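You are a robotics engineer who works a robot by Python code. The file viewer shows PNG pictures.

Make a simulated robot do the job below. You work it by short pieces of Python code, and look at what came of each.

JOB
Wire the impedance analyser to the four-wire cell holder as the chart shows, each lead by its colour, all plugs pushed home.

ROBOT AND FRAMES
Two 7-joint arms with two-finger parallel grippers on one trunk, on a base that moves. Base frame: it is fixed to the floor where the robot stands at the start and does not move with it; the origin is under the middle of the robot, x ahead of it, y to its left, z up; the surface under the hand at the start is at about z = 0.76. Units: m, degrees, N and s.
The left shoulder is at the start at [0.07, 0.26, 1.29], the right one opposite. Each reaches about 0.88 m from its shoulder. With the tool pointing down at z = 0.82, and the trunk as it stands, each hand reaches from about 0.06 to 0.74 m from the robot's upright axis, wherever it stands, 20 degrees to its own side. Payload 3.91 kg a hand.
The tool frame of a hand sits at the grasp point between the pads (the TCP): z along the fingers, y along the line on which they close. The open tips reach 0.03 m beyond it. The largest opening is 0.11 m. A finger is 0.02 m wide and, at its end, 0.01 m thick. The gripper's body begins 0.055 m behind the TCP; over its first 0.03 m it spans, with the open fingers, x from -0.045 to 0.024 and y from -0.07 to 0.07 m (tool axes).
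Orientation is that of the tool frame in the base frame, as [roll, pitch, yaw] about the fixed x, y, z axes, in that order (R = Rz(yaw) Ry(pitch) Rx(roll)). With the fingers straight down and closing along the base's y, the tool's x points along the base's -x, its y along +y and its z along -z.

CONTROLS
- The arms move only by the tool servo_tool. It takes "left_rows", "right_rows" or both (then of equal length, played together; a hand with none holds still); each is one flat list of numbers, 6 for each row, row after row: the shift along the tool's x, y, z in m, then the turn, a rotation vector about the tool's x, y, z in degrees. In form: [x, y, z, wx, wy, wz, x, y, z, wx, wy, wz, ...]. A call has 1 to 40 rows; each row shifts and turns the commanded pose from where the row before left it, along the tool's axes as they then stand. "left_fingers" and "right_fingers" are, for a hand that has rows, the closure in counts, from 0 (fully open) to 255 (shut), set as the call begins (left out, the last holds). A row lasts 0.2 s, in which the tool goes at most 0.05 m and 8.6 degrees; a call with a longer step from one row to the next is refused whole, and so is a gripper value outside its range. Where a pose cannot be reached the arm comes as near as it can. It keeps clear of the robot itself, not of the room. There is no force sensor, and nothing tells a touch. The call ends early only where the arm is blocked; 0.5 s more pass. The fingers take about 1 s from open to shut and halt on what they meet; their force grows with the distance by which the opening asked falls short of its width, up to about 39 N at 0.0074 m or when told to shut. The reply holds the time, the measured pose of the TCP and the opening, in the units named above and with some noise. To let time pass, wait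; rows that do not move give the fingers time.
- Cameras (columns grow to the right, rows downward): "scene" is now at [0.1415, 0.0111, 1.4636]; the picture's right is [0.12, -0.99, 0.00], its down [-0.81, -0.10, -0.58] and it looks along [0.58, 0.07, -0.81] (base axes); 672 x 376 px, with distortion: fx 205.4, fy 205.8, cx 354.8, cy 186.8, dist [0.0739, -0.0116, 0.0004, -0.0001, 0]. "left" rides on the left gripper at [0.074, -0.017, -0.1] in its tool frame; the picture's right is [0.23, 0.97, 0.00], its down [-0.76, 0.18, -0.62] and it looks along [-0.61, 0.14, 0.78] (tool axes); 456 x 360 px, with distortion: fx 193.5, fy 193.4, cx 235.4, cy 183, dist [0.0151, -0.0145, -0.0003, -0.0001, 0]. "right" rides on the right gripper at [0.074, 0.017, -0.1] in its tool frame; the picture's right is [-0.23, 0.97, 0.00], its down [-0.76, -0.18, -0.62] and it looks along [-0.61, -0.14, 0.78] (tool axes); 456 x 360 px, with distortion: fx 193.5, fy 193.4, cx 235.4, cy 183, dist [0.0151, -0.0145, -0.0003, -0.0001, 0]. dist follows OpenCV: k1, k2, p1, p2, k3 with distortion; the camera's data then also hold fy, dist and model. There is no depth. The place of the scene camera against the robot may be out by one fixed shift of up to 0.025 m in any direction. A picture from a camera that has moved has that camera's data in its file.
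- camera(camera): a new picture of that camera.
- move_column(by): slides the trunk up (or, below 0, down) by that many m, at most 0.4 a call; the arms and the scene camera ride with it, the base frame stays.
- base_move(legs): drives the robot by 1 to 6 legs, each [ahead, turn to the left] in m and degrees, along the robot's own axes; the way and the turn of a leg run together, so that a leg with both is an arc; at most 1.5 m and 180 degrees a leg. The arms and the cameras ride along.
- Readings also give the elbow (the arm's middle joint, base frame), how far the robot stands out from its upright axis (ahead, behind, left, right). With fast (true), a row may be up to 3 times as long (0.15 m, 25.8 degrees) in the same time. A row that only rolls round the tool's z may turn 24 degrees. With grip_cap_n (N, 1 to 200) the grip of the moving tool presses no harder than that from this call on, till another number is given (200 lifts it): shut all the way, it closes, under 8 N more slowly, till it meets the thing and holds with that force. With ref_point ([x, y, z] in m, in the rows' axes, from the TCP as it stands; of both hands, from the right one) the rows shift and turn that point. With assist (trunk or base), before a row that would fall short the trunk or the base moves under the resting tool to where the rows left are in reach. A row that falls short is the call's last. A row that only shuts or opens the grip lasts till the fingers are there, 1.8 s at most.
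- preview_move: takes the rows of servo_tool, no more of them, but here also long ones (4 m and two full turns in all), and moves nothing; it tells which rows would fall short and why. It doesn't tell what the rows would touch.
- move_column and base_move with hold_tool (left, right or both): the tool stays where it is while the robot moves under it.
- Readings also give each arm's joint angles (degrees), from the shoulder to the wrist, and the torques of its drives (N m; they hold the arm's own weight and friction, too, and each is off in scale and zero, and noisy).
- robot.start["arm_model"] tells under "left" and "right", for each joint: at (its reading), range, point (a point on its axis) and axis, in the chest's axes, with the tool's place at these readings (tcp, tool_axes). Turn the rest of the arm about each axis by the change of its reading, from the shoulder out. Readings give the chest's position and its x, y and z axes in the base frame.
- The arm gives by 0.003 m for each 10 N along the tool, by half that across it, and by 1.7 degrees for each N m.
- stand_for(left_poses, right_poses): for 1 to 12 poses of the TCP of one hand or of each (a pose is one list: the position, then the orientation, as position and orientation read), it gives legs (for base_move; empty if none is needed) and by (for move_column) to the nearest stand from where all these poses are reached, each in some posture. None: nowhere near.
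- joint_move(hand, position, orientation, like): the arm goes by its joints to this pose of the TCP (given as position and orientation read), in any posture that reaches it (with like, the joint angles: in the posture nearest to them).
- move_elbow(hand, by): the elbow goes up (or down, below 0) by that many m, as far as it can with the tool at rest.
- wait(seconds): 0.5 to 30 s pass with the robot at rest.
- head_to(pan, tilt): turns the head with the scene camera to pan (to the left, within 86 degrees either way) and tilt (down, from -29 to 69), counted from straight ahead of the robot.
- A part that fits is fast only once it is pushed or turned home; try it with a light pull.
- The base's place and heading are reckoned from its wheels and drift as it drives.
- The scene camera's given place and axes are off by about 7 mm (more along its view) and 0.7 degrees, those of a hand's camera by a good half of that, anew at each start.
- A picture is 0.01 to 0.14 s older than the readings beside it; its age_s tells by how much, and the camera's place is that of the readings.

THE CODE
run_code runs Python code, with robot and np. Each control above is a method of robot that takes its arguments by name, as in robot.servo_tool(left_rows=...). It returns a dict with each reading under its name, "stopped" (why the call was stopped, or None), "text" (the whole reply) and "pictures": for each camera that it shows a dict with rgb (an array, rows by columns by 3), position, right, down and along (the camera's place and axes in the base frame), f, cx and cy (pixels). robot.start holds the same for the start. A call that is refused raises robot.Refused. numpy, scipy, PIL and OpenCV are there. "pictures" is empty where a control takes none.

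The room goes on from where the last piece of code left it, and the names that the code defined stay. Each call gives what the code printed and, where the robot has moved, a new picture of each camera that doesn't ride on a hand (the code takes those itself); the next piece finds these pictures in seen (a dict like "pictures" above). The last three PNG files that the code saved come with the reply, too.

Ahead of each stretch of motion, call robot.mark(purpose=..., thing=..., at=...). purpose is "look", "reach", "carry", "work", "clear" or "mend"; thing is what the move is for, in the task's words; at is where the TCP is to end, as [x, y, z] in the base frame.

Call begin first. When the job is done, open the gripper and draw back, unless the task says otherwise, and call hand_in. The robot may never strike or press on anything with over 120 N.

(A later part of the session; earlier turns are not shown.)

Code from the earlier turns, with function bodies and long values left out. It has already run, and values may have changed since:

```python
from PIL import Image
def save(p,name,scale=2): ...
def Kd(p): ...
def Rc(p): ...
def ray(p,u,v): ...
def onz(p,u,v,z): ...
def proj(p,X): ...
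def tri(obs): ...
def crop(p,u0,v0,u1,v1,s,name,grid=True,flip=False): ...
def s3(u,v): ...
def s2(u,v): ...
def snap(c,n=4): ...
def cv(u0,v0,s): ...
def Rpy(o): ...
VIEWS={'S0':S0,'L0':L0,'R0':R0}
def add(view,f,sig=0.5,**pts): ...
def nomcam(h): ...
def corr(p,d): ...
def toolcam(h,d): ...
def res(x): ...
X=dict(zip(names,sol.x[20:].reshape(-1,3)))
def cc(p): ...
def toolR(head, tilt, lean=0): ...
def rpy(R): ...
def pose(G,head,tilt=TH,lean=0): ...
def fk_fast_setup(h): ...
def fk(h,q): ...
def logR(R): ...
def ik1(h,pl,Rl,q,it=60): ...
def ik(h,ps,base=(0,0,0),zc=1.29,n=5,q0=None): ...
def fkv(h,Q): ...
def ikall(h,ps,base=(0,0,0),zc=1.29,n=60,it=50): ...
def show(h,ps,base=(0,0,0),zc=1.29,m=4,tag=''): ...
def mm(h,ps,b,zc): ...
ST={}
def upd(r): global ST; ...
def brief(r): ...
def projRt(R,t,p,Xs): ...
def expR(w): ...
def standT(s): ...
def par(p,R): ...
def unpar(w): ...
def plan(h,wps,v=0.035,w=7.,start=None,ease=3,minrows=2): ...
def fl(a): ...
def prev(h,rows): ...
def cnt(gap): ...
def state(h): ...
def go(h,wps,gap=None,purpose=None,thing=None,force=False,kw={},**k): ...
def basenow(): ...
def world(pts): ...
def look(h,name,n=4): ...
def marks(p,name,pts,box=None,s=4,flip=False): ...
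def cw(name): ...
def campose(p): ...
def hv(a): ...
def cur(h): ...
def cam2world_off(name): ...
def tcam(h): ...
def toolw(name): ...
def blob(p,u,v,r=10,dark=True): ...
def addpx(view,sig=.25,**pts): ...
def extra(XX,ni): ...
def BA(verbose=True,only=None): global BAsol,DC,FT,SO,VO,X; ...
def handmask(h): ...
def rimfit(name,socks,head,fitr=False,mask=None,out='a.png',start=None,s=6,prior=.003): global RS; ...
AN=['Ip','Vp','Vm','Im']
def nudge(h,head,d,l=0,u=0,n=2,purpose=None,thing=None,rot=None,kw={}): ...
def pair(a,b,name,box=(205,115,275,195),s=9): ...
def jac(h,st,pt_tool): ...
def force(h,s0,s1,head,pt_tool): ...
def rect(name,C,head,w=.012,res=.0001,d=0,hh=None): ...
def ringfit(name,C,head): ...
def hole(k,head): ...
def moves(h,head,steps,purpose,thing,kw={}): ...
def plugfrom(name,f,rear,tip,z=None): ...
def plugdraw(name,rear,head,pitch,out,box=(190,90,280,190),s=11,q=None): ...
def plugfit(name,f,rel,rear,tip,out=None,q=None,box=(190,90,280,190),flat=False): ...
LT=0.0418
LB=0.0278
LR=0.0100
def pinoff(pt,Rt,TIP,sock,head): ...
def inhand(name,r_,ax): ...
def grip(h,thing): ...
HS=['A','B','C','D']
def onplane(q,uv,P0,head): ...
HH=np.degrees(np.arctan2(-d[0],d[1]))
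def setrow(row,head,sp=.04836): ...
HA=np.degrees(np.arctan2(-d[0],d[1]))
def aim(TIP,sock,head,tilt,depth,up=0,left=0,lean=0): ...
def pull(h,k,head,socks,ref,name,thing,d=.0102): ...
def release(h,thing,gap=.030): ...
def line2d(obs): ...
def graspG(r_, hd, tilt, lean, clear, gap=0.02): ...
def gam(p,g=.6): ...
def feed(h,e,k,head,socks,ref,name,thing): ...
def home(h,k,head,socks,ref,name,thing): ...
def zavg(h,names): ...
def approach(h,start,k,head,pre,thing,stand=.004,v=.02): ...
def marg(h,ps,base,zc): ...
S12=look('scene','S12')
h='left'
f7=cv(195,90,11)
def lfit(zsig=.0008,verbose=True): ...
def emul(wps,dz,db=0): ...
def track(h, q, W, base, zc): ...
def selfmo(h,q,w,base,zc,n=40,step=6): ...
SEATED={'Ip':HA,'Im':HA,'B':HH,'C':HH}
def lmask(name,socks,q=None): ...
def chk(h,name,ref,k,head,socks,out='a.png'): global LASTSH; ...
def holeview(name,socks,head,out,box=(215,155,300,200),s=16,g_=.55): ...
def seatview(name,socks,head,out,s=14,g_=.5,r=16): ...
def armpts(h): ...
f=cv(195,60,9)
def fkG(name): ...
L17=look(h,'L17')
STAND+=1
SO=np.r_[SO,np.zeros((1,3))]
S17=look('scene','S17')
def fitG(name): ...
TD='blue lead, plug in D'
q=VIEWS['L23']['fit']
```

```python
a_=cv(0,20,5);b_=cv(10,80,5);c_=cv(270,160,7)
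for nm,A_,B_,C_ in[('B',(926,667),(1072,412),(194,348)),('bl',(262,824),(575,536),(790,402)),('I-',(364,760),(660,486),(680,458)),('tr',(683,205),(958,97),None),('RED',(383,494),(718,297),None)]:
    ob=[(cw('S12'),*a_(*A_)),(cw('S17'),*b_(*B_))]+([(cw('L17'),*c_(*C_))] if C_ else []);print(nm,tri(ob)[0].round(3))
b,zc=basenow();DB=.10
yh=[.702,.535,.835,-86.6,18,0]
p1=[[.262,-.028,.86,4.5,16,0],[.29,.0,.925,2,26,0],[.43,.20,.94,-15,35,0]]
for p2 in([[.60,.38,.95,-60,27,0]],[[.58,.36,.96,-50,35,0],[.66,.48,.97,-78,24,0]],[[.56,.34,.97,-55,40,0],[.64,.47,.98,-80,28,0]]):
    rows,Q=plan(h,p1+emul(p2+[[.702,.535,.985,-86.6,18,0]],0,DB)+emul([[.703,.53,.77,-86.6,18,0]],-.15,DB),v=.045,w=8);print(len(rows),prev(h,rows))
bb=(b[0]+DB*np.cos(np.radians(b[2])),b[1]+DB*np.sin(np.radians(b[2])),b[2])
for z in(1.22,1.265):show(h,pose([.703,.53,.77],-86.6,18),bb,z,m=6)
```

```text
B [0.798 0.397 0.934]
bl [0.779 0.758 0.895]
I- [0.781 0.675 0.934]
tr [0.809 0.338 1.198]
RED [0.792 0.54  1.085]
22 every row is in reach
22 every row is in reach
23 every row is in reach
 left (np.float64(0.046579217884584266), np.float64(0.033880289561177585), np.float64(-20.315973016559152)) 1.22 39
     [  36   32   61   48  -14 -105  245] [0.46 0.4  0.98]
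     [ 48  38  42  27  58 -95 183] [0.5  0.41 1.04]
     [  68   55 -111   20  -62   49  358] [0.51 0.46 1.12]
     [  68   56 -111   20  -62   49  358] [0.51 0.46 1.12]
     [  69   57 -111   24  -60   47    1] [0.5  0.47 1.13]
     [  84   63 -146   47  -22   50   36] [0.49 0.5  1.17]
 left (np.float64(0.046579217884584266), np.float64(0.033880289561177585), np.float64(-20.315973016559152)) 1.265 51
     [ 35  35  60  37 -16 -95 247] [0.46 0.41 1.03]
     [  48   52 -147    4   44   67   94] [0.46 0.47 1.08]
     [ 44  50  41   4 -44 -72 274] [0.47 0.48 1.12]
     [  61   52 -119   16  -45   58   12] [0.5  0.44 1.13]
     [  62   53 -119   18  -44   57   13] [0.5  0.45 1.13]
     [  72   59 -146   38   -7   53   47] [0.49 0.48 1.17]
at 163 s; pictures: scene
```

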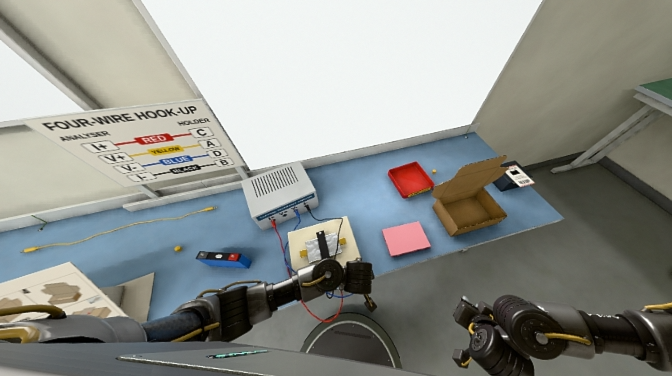

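```python
p2=[[.575,.35,.96,-50,35,2],[.655,.48,.975,-78,23,5],[.698,.538,.99,-86.6,15,6]]
rows,Q=plan(h,p1+emul(p2,0,DB)+emul([[.703,.53,.77,-86.6,15,6]],-.165,DB),v=.045,w=8);t=prev(h,rows);print(t)
if 'every' in t:
    release(h,TD,gap=.026);SEATED['D']=HH
    TY='yellow lead, near plug'
    go(h,p1,purpose='reach',thing=TY,v=.035,w=7)
    S19=look('scene','S19');crop(gam(S19,.8),220,170,400,340,6,'a.png')
    p,R=cur(h);b,zc=basenow();robot.mark(purpose='reach',thing=TY,at=fl(p+hv(b[2])*DB))
    upd(robot.base_move(legs=[[DB,0]]));STAND+=1;SO=np.r_[SO,np.zeros((1,3))];state(h);print(ST['robot x, y, heading'],basenow())
    L24=look(h,'L24');marks(L24,'b.png',{k:X[k] for k in X},box=(80,0,456,200),s=4)
    rows,Q=plan(h,p2+emul([[.703,.53,.77,-86.6,15,6]],-.165),v=.035,w=7);print(prev(h,rows))
```

```text
every row is in reach
left G [ 0.2656 -0.0268  0.8074  4.7493 14.3802 -0.0013] gap 0.0259 q [12.5, 6.9, -64.2, 91.5, -23.8, -90.5, 112.5] elbow [0.2021, 0.2703, 1.0491] chest z 1.416 stopped None t 163.9
13 rows
left G [  0.4304   0.2002   0.9392 -14.9764  34.8424  -0.0938] gap 0.0259 q [58.3, 52.6, -118.6, 126.4, -3.1, -73.1, 114.3] elbow [0.4015, 0.4823, 1.2724] chest z 1.4187 stopped None t 167.3
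left G [  0.5234   0.1645   0.9404 -14.9739  34.9263  -0.0285] gap 0.0259 q [58.2, 52.6, -118.6, 126.5, -3.1, -73.1, 114.3] elbow [0.4959, 0.4483, 1.2747] chest z 1.4187 stopped None t 169.1
[0.0474, 0.0317, -20.5] ((0.045, 0.0353, np.float64(-20.30323783329593)), 1.4187)
every row is in reach
at 169 s; pictures: scene, a.png, b.png
```

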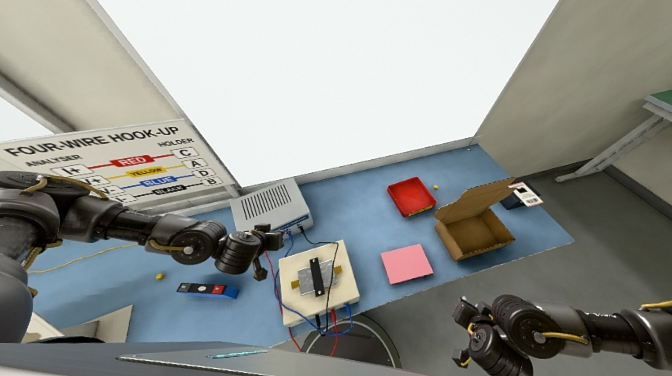

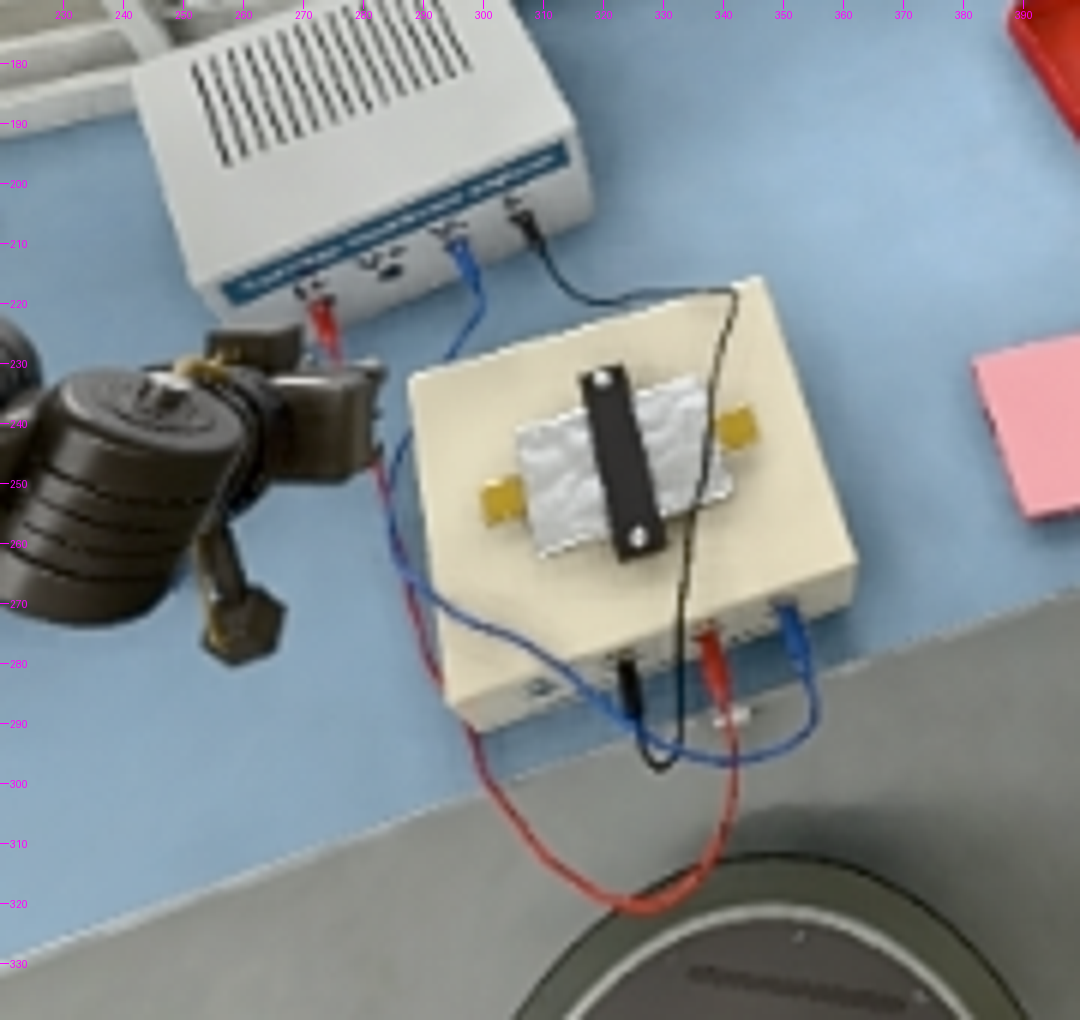

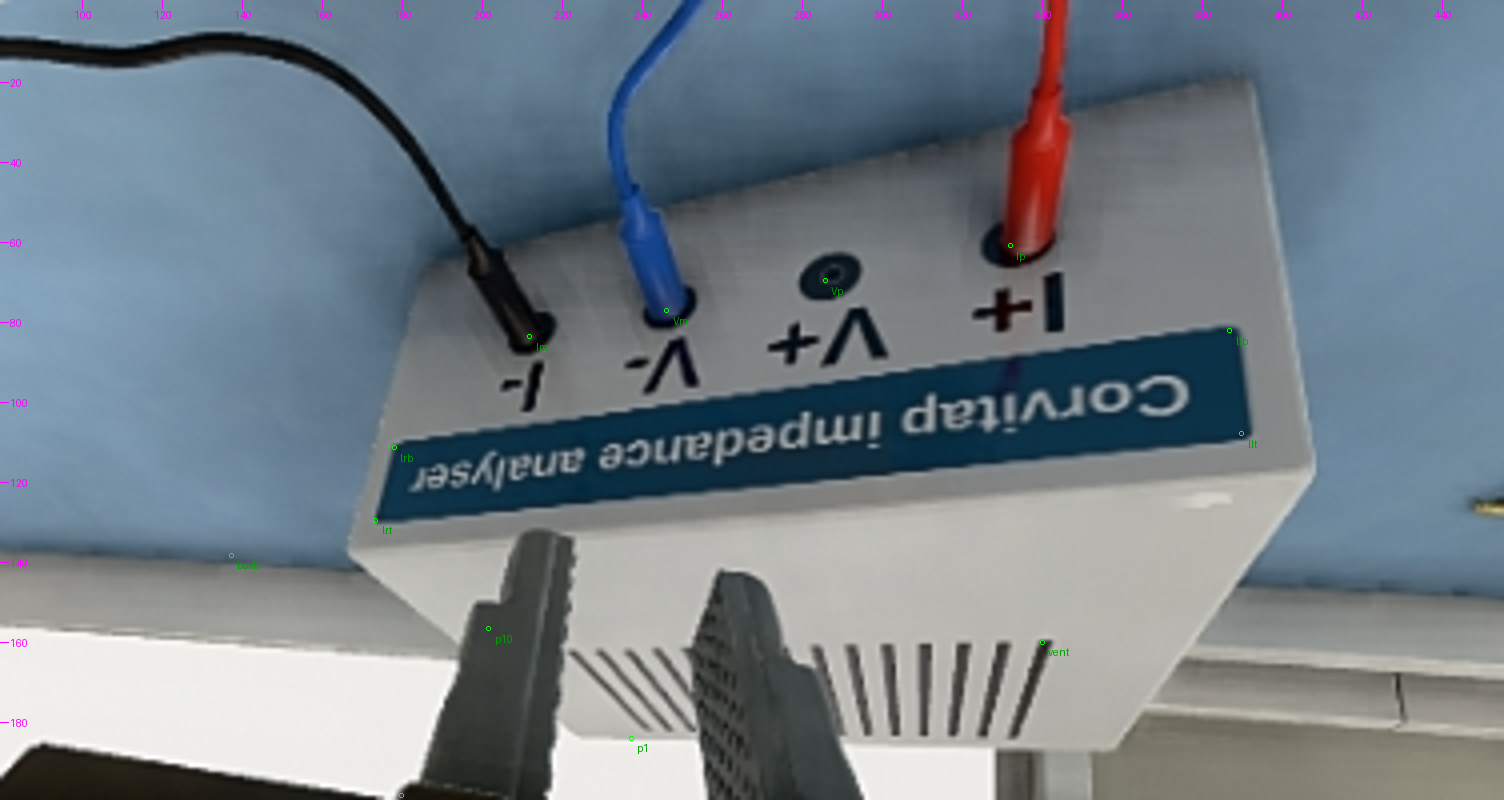

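```python
go(h,p2,purpose='reach',thing=TY,v=.035,w=7);ap=armpts(h);print(ap.round(3))
if ap[4:,0].max()<.705 and ST['stopped'] is None:
    p,R=cur(h);robot.mark(purpose='reach',thing=TY,at=fl(p-[0,0,.165]))
    upd(robot.move_column(by=-.165));state(h)
    L25=look(h,'L25');save(gam(L25,.8),'a.png',3);crop(L25,195,60,295,190,9,'b.png');print(fkG('L25'),zavg(h,['L25']))
```

```text
15 rows
left G [  0.6977   0.5369   0.989  -86.3168  15.3826   5.7495] gap 0.0259 q [82.4, 71.8, -122.4, 55.4, -43.5, 32.2, 18.6] elbow [0.4564, 0.5335, 1.3824] chest z 1.4183 stopped None t 172.6
[[0.177 0.186 1.418]
 [0.202 0.254 1.418]
 [0.273 0.343 1.414]
 [0.455 0.535 1.383]
 [0.655 0.572 1.266]
 [0.674 0.593 1.194]
 [0.68  0.579 1.142]
 [0.696 0.544 1.012]]
left G [  0.6987   0.5384   0.8247 -86.7433  15.2682   5.8266] gap 0.0259 q [82.9, 71.5, -123.5, 55.2, -43.1, 32.7, 18.5] elbow [0.4574, 0.5351, 1.217] chest z 1.2536 stopped None t 175.1
[  0.6985   0.5385   0.8241 -86.7163  15.2978   5.8273] [0.8247 0.8237]
at 175 s; pictures: scene, a.png, b.png
```

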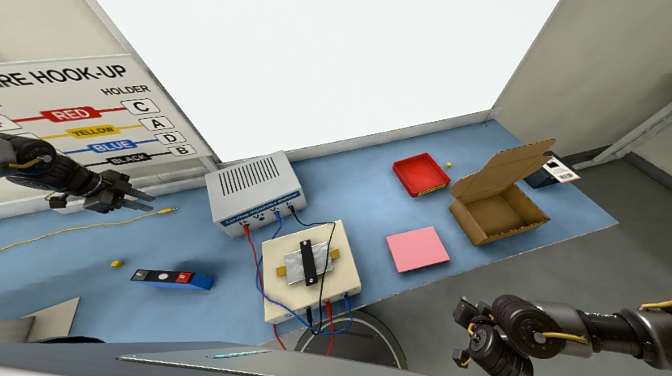

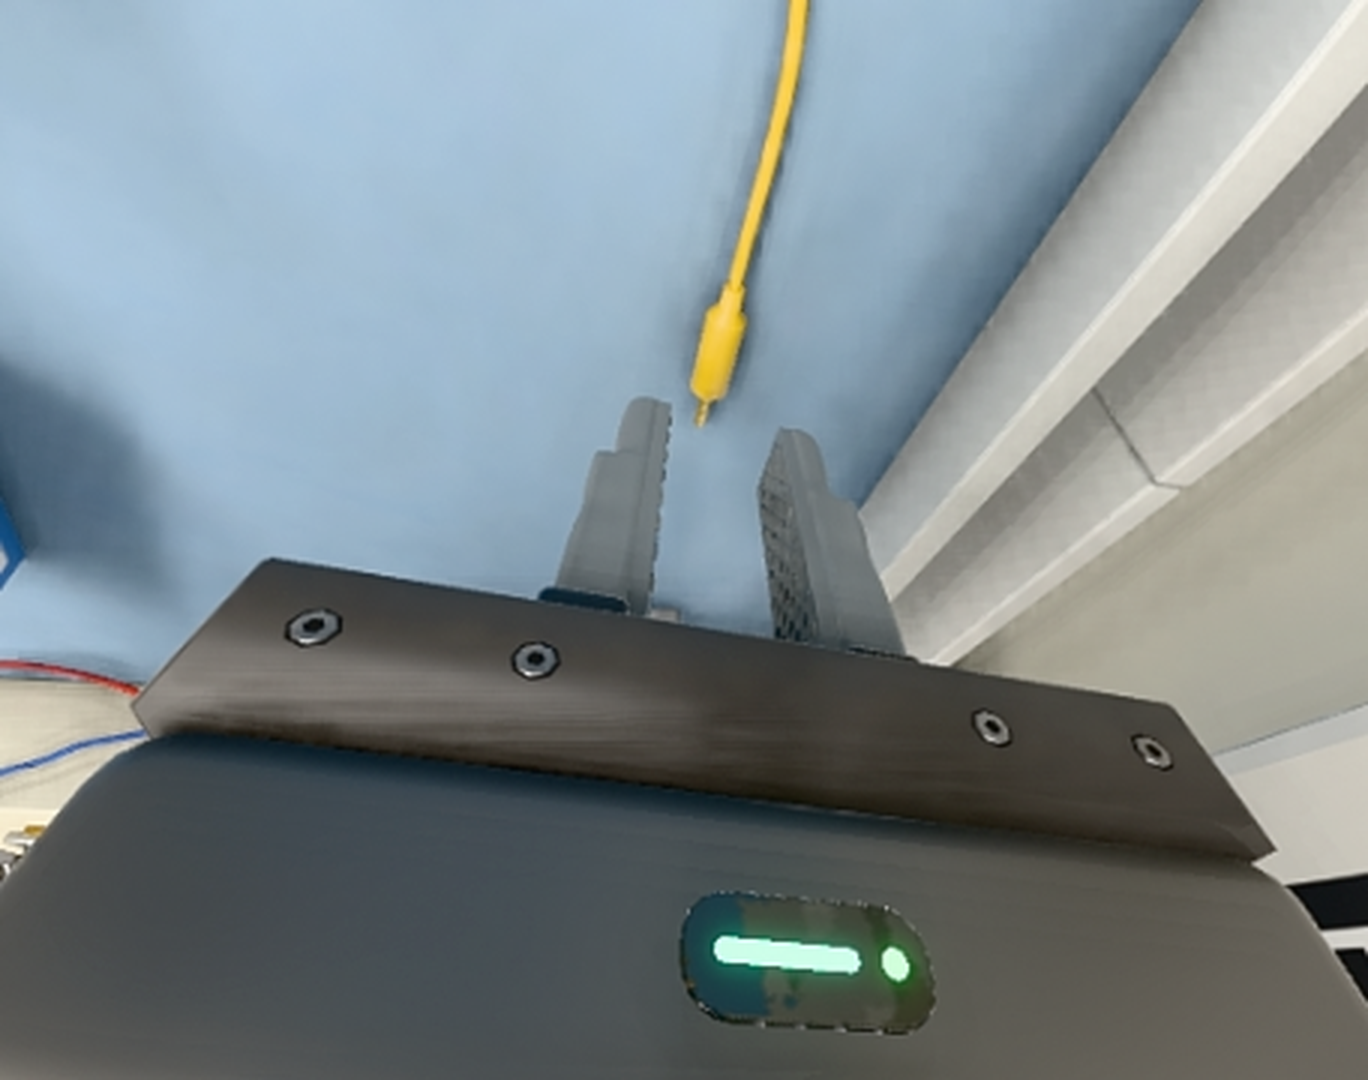

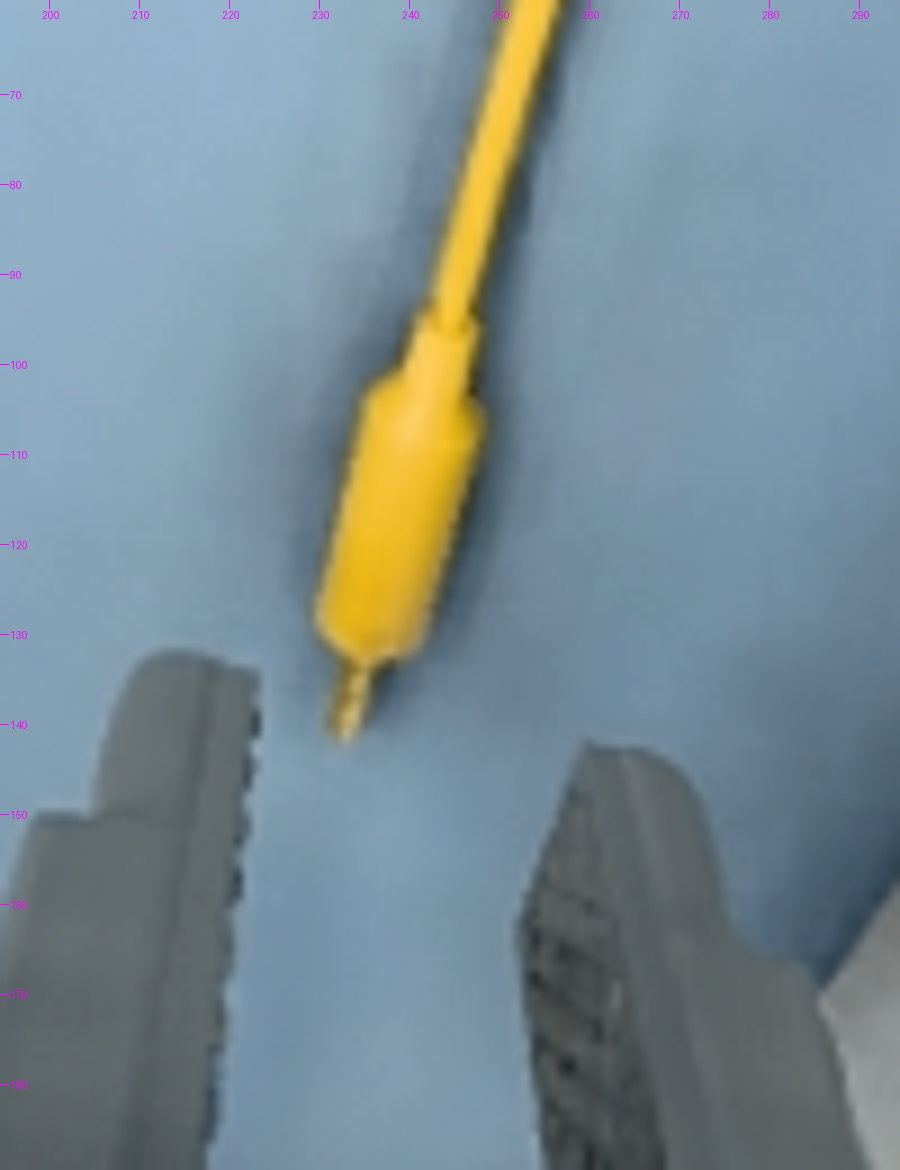

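```python
ZP=.7664;ZTAB=ZP-.006
r_,ax,hd,ph=plugfit('L25',f,(450,320),(424,410),(346,725),out='c.png',box=(200,80,290,160))
ZTAB=.7608;Gy,_=graspG(r_,hd,15,5,.0014,gap=.024);ZTAB=ZP-.006;print(Gy)
Gy=Gy+.0005*hv(hd)
if abs(ph)<3 and .769<Gy[2]<.772:
    st=(par(*cur(h))+fkG('L25'))/2
    go(h,[[*Gy,hd,15,5]],gap=.023,purpose='reach',thing=TY,v=.02,start=st)
    L26=look(h,'L26');crop(gam(L26,.8),195,90,285,190,11,'a.png');print(fkG('L26'),zavg(h,['L26']))
```

```text
rear [0.7042 0.5404 0.7664] heading -86.1 pitch 1.1 res [-0.1 -0.2  0.1  0.2 -0.  -0. ]
[0.7045 0.5309 0.7702]
5 rows
left G [  0.7038   0.5301   0.7705 -85.9364  14.8286   5.3399] gap 0.0231 q [71.0, 65.5, -120.5, 47.4, -34.9, 35.6, 23.1] elbow [0.4751, 0.5101, 1.1805] chest z 1.254 stopped None t 176.6
[  0.7042   0.5299   0.7709 -85.8946  14.8306   5.2132] [0.7705 0.7696]
at 177 s; pictures: scene, c.png, a.png
```

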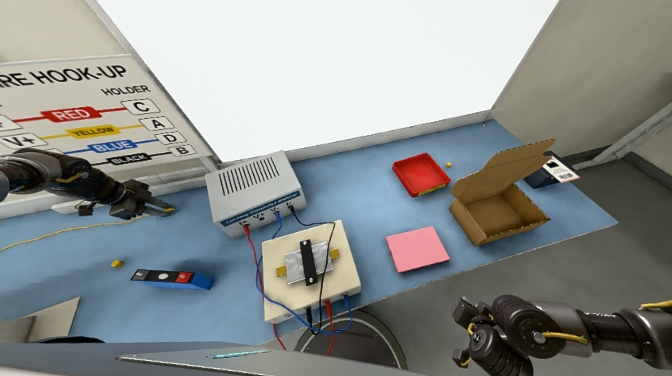

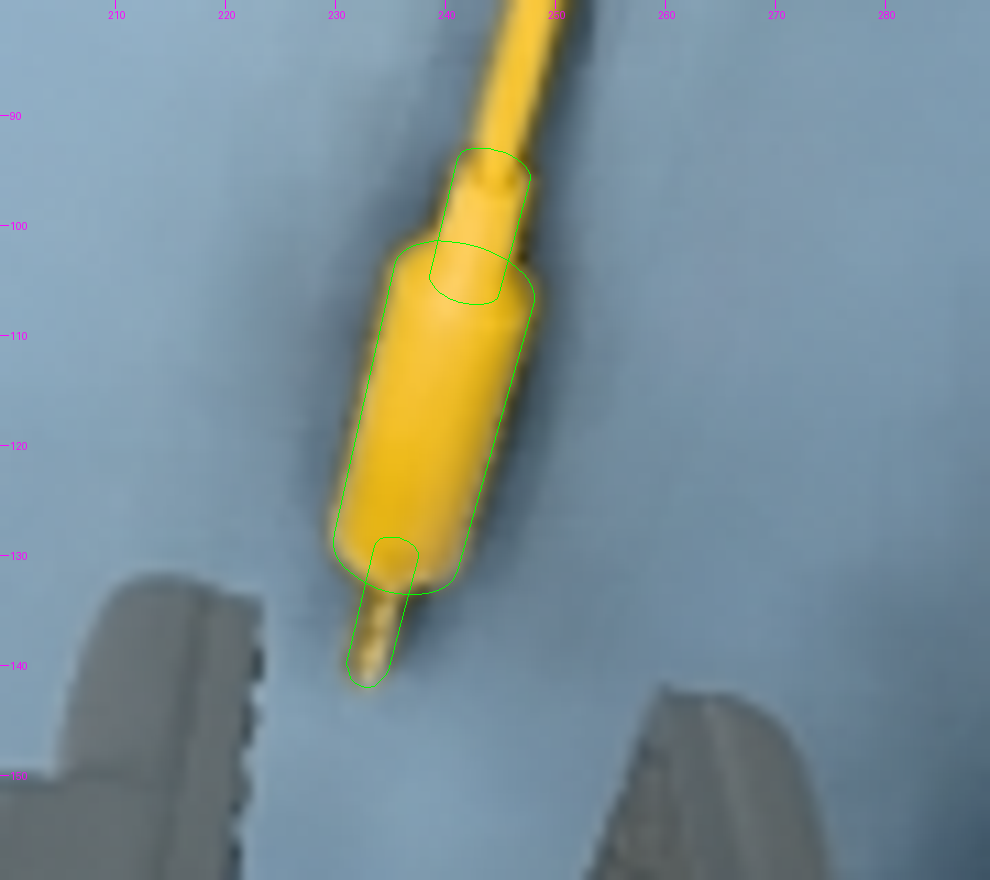

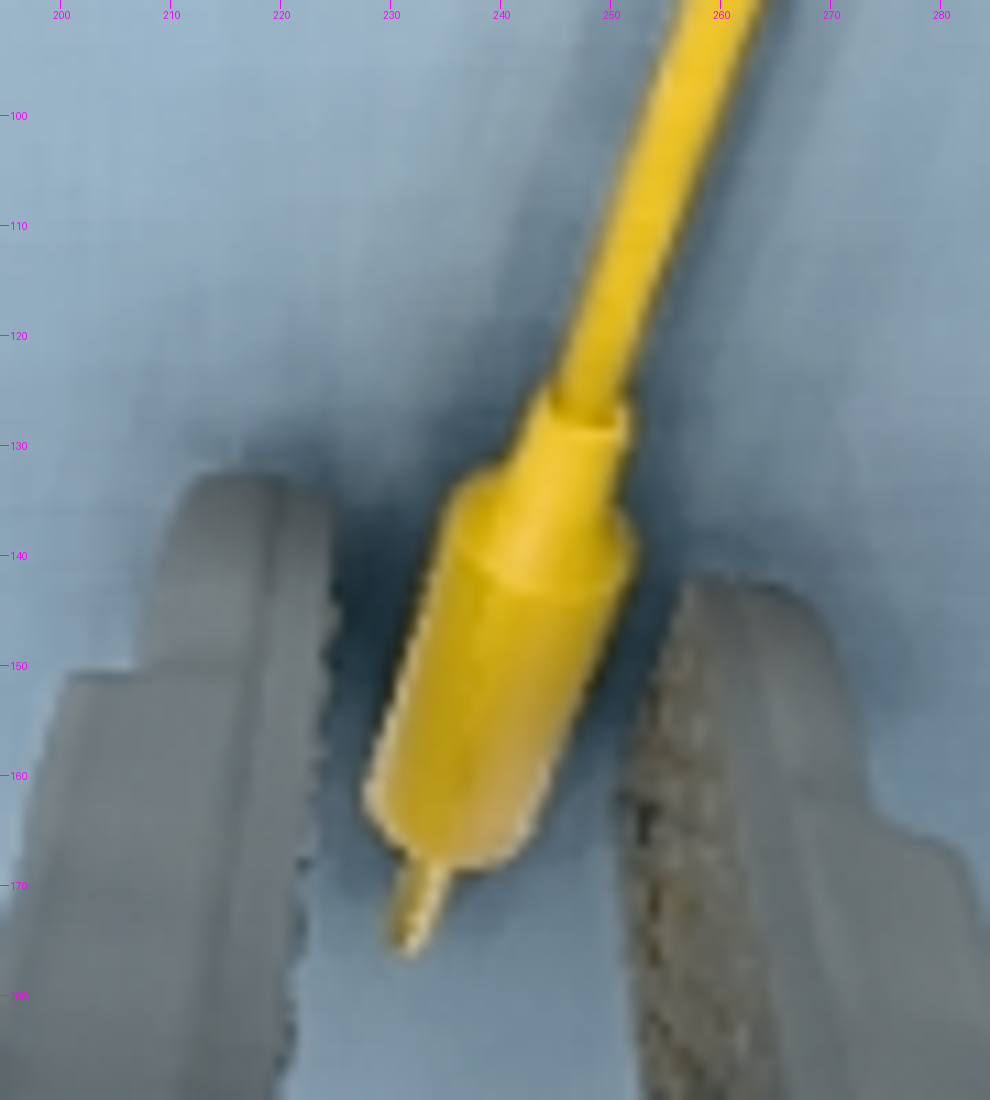

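```python
p,R=cur(h);w=np.array([0,0,-.0005])+hv(hd+90)*.0005
robot.mark(purpose='reach',thing=TY,at=fl(p+w))
upd(robot.servo_tool(left_rows=fl([np.r_[R.T@w,0,0,0],np.zeros(6)]),left_fingers=255));state(h)
L27=look(h,'L27');crop(gam(L27,.8),195,90,285,190,11,'a.png');print(fkG('L27'),zavg(h,['L27']));force(h,L26['st'],ST,hd,[0,0,.028])
ZP=.7660;ZTAB=ZP-.006
r7,ax7,hd7,ph7=plugfit('L26',f7,(585,405),(540,532),(412,935),out='b.png',box=(195,90,285,190),flat=True);inhand('L26',r7,ax7)
```

```text
left G [  0.7041   0.5304   0.7704 -85.864   14.8035   5.2108] gap 0.0111 q [70.9, 65.2, -120.6, 46.8, -35.0, 36.0, 23.1] elbow [0.4731, 0.5066, 1.1786] chest z 1.254 stopped None t 177.3
[  0.7045   0.5302   0.7709 -85.8241  14.794    5.0827] [0.7704 0.7695]
hand pushes with (fwd,left,up) N [-0.4  3.  -1.9] resid [ 0.3   0.46  0.52  0.35 -0.03 -0.05  0.09]
rear [0.7048 0.5405 0.766 ] heading -85.9 pitch 0.0 res [-0.2  0.4  0.2  0.1  0.  -0.8]
TIP [-0.0292  0.0014  0.0365] REAR [0.0112 0.0014 0.0258] level tilt 14.8
at 177 s; pictures: scene, a.png, b.png
```

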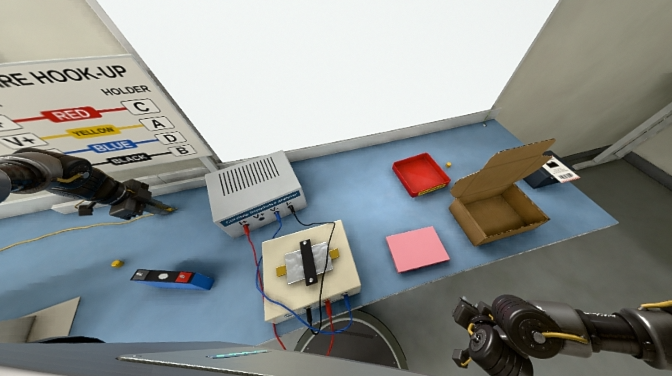

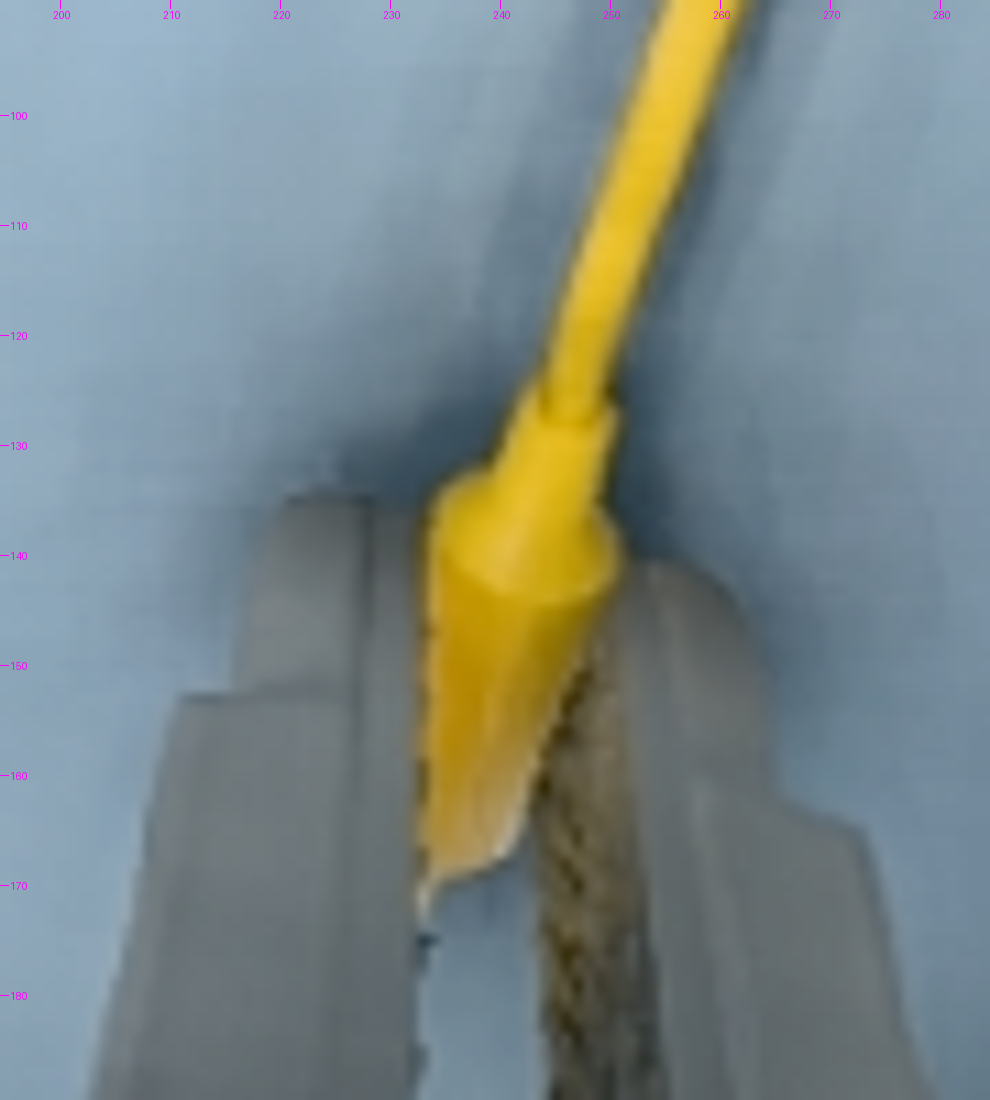

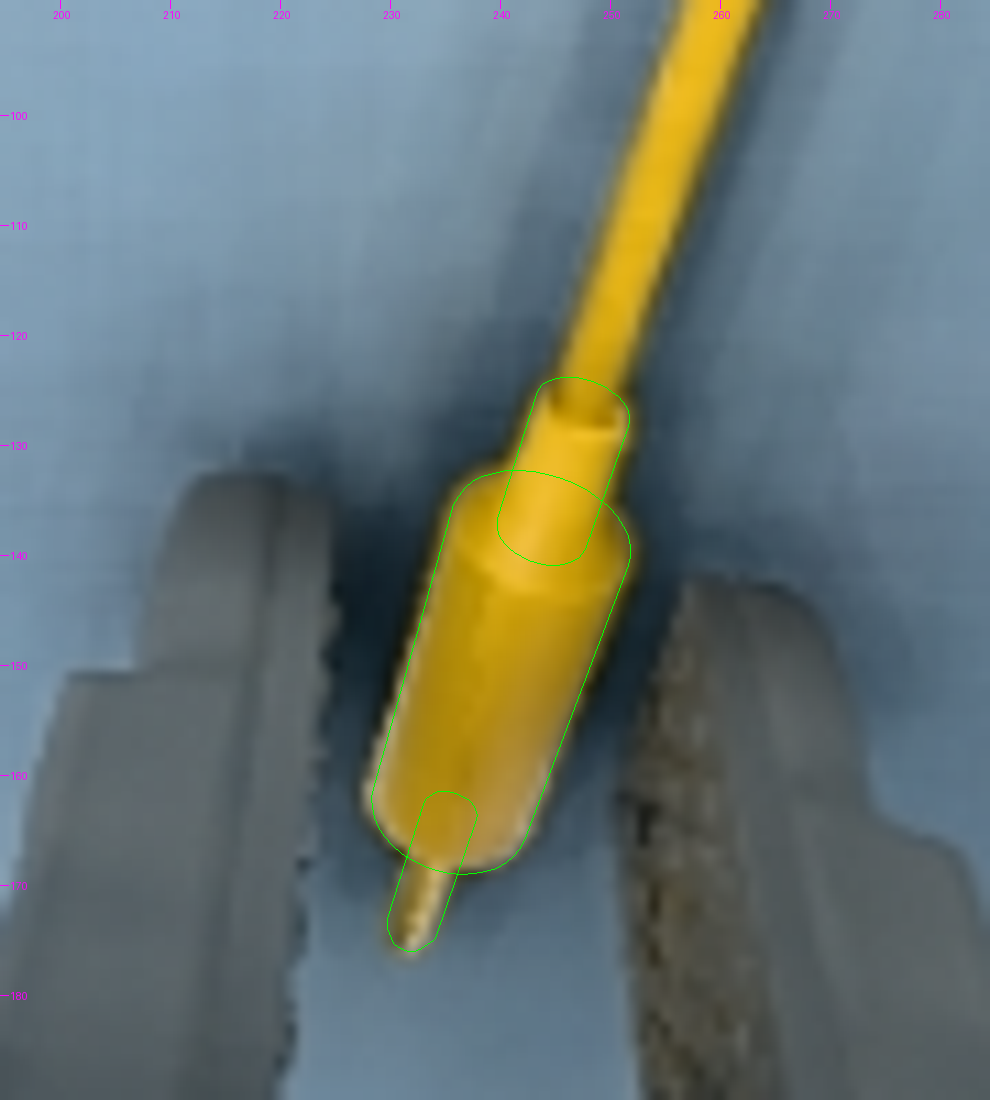

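```python
def tooldraw(name,REAR,TIP,out,box=(222,118,258,182),s=16,g_=.8):
    from PIL import ImageDraw
    p=VIEWS[name];c=tcam(p['cam']);crop(gam(p,g_),*box,s,out);im=Image.open(out);d=ImageDraw.Draw(im)
    ax=(TIP-REAR)/np.linalg.norm(TIP-REAR);l=np.array([0,1.,0]);l=l-ax*(l@ax);u=np.cross(ax,l);an=np.linspace(0,2*np.pi,36,endpoint=False);circ=np.outer(np.cos(an),l)+np.outer(np.sin(an),u)
    for t,r in[(-LR,.0035),(0,.006),(LB,.006),(LT,.002)]:
        for a,b_ in(projRt(Rc(c),c['position'],p,REAR+ax*t+circ*r)-box[:2]+.5)*s:d.ellipse([a-1,b_-1,a+1,b_+1],fill=(255,0,0))
    return im.copy()
T26,R26_,th26=inhand('L26',r7,ax7)
i1=tooldraw('L26',R26_,T26,'_t.png');sh=np.array([0,-.0012,0]);i2=tooldraw('L27',R26_+sh,T26+sh,'_t.png')
import os;os.remove('_t.png');o=Image.new('RGB',(i1.width*2,i1.height));o.paste(i1,(0,0));o.paste(i2,(i1.width,0));o.save('a.png')
```

```text
TIP [-0.0292  0.0014  0.0365] REAR [0.0112 0.0014 0.0258] level tilt 14.8
at 177 s; pictures: a.png
```

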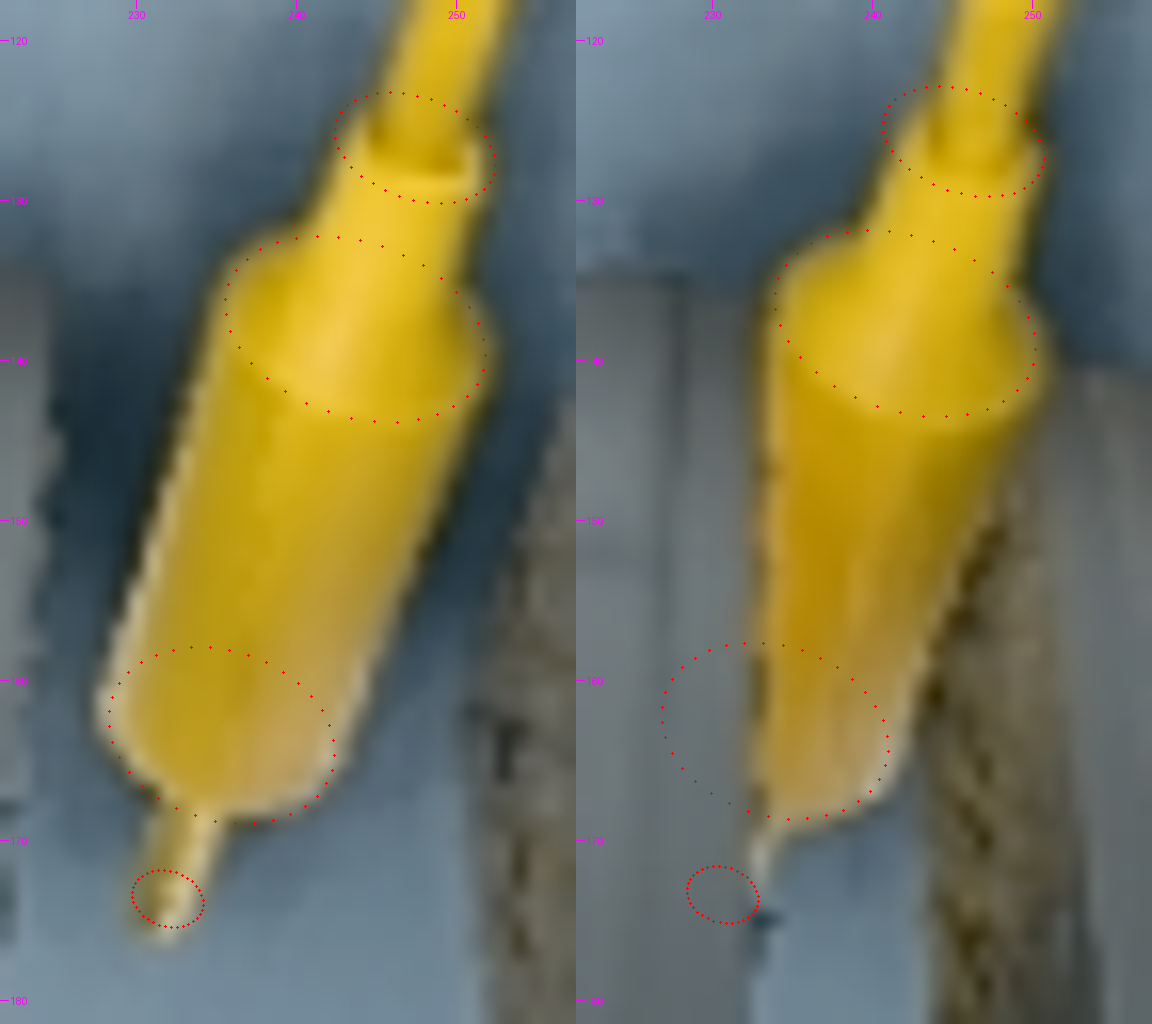

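```python
TIP=np.array([-.0294,.0003,.0363]);THL=15.0
wS=aim(TIP,hole('Vp',HA),HA,THL,-.015);wI=aim(TIP,hole('Vp',HA),HA,THL,.025);print(wS)
pathY=[[.675,.39,.95,-65,24,2],[.62,.22,.945,-28,34,0],[.55,.17,.925,2,33,0],[.52,.182,.875,13,25,0],[.523,.186,.828,15.6,16,0]]
rows,Q=plan(h,emul(pathY+[wS,wI],.162),v=.035,w=7);t=prev(h,rows);print(t)
if 'every' in t:
    p,R=cur(h);robot.mark(purpose='carry',thing=TY,at=fl(p+[0,0,.162]))
    upd(robot.move_column(by=.162));state(h)
    go(h,pathY,purpose='carry',thing=TY,v=.03,w=7)
    LASTSH=np.array([0,0,.0005]);e=chk(h,'L28',None,'Vp',HA,AN,out='c.png');L28=VIEWS['L28'];print(fkG('L28'))
    save(gam(L28,.8),'a.png',3);S20=look('scene','S20');crop(gam(S20,.8),0,150,400,376,3,'b.png')
```

```text
[ 0.5258  0.1872  0.8098 15.5888 15.      0.    ]
every row is in reach
left G [  0.7045   0.53     0.9301 -85.9245  14.8534   5.2942] gap 0.0111 q [70.6, 65.1, -121.0, 46.8, -34.0, 36.0, 23.7] elbow [0.473, 0.5076, 1.3418] chest z 1.4163 stopped None t 179.9
22 rows
left G [ 0.523   0.1859  0.8276 15.5994 16.0854  0.0228] gap 0.0111 q [-3.0, 19.6, -9.2, 102.2, -53.5, -81.5, 102.3] elbow [0.256, 0.363, 1.0556] chest z 1.4158 stopped None t 186.0
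rim pts {'Ip': 0, 'Vp': 0, 'Vm': 22, 'Im': 26} rms px 0.14 shift mm [ 1.  -1.4  0.8] rot [-0.01 -0.02 -0.01] r 0.00862
depth,left,up [-0.0174 -0.0021  0.0198] fit-reading [ 0.001  -0.0014  0.0013] G [ 0.524   0.1845  0.8291 15.5863 16.1095 -0.0092] z read [0.8277 0.8281]
[ 0.5221  0.1863  0.8285 15.6142 16.0161  0.1268]
at 186 s; pictures: scene, c.png, a.png, b.png
```

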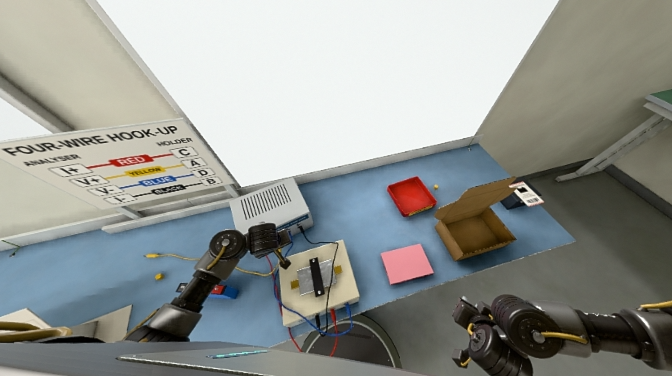

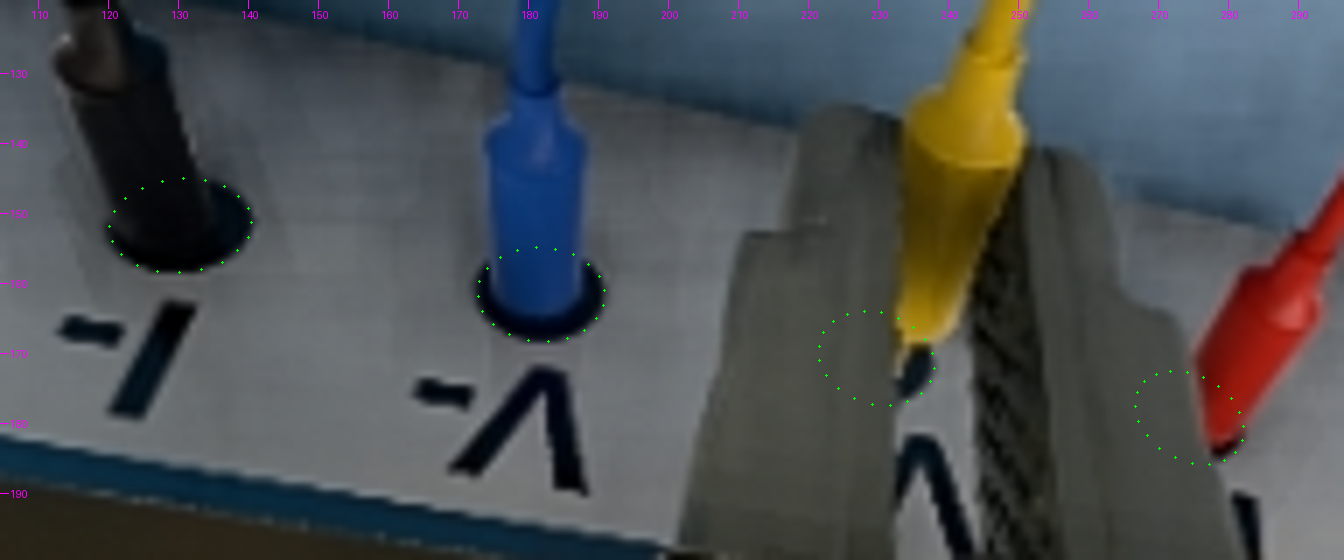

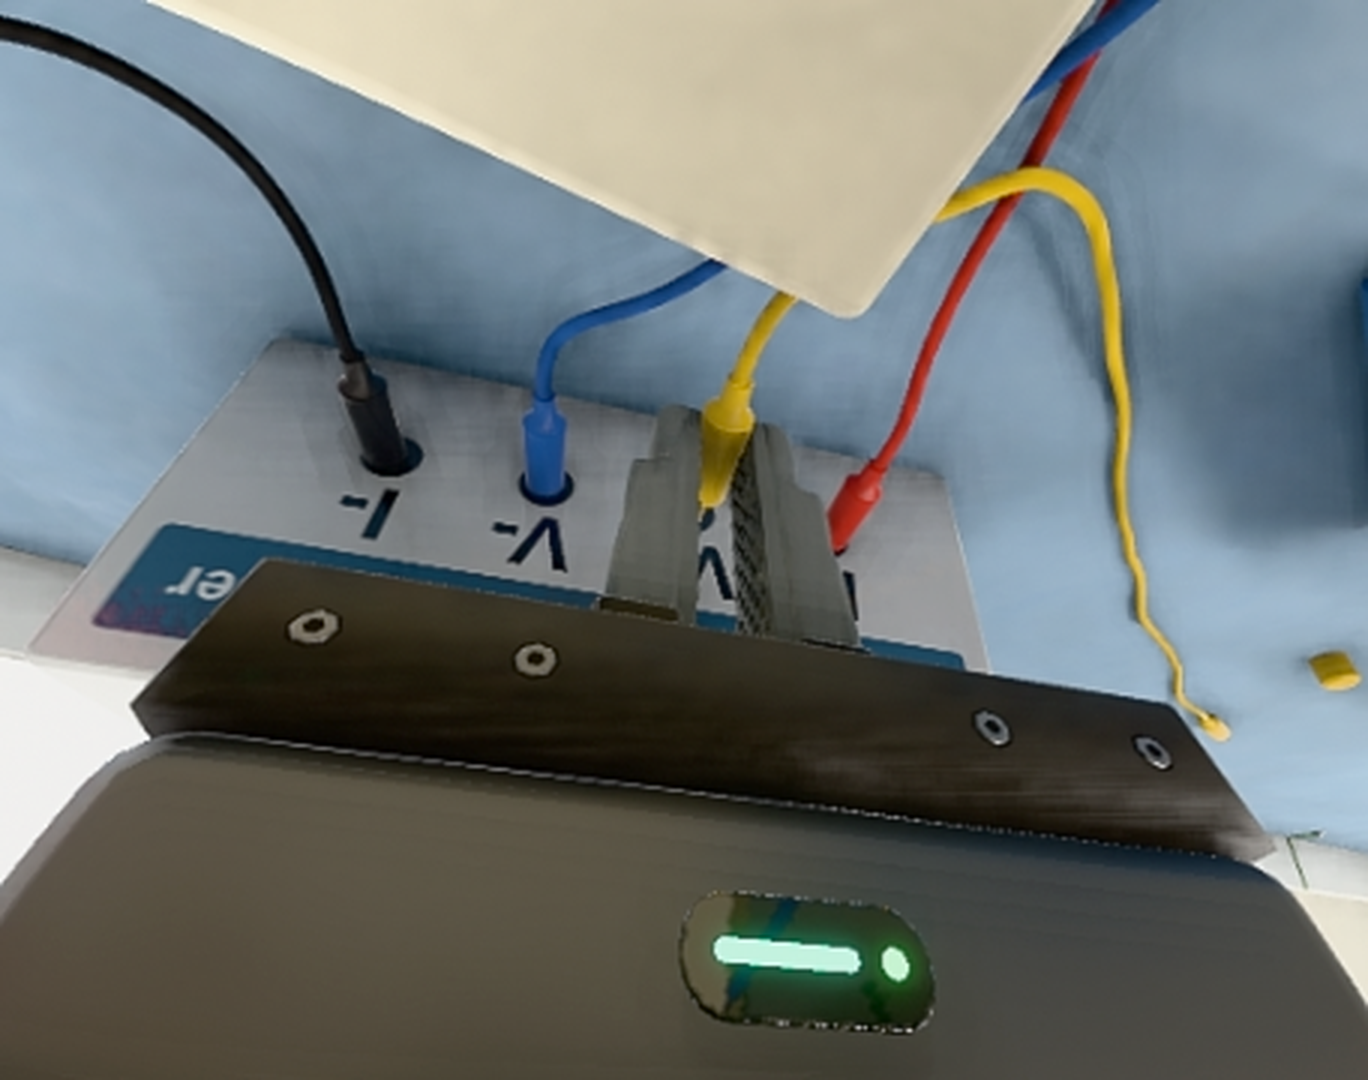

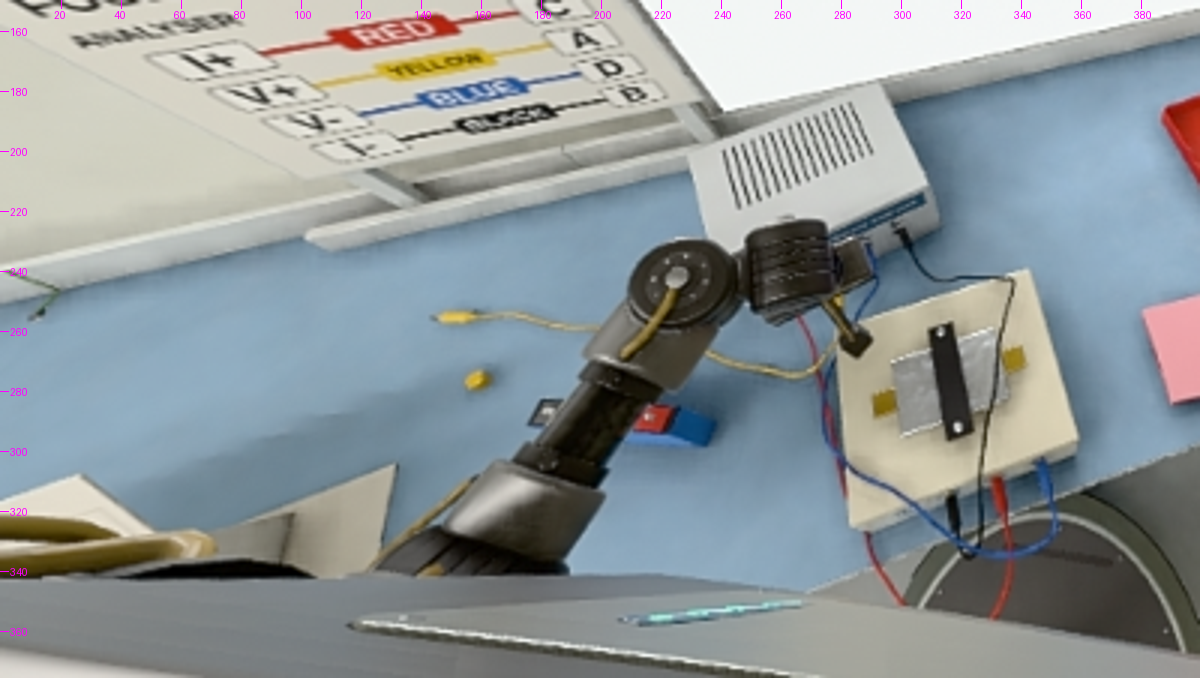

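```python
def near(name,k,head,thing,stand=.004):
    st=fitG(name);w=aim(TIP,hole(k,head),head,THL,-stand);mid=w.copy();mid[:3]-=.005*hv(head)
    rows,Q=plan(h,[mid],v=.007,w=6,start=st,ease=2);R=toolR(head,THL);rows=np.r_[rows,np.tile(np.r_[R.T@hv(head)*.0025,0,0,0],(2,1))]
    t=prev(h,np.r_[rows,np.tile(np.r_[R.T@hv(head)*.01,0,0,0],(3,1))])
    if 'every' not in t:print('NOT MOVED',t);return False
    robot.mark(purpose='carry',thing=thing,at=fl(unpar(w)[0]));upd(robot.servo_tool(left_rows=fl(rows)));state(h);return True
if near('L28','Vp',HA,'yellow lead, plug for V+'):
    e=chk(h,'L29',None,'Vp',HA,AN);print(fkG('L29'));holeview('L29',AN,HA,'b.png');pair(gam(L27),gam(VIEWS['L29']),'c.png',box=(210,115,275,190))
```

```text
left G [ 0.5349  0.189   0.8089 15.5322 14.7239  0.136 ] gap 0.0111 q [0.1, 23.2, -14.1, 96.6, -51.6, -76.3, 104.6] elbow [0.2783, 0.3765, 1.0645] chest z 1.4138 stopped None t 187.9
rim pts {'Ip': 4, 'Vp': 9, 'Vm': 22, 'Im': 26} rms px 0.16 shift mm [ 0.5  1.9 -0.3] rot [-0.05 -0.01  0.03] r 0.00878
depth,left,up [-0.0042 -0.0007 -0.    ] fit-reading [0.0015 0.0006 0.0011] G [ 0.5364  0.1895  0.81   15.5577 14.7229  0.0808] z read [0.8089 0.8092]
[ 0.5341  0.1917  0.8078 15.5818 14.8064  0.0575]
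at 188 s; pictures: scene, a.png, b.png, c.png
```

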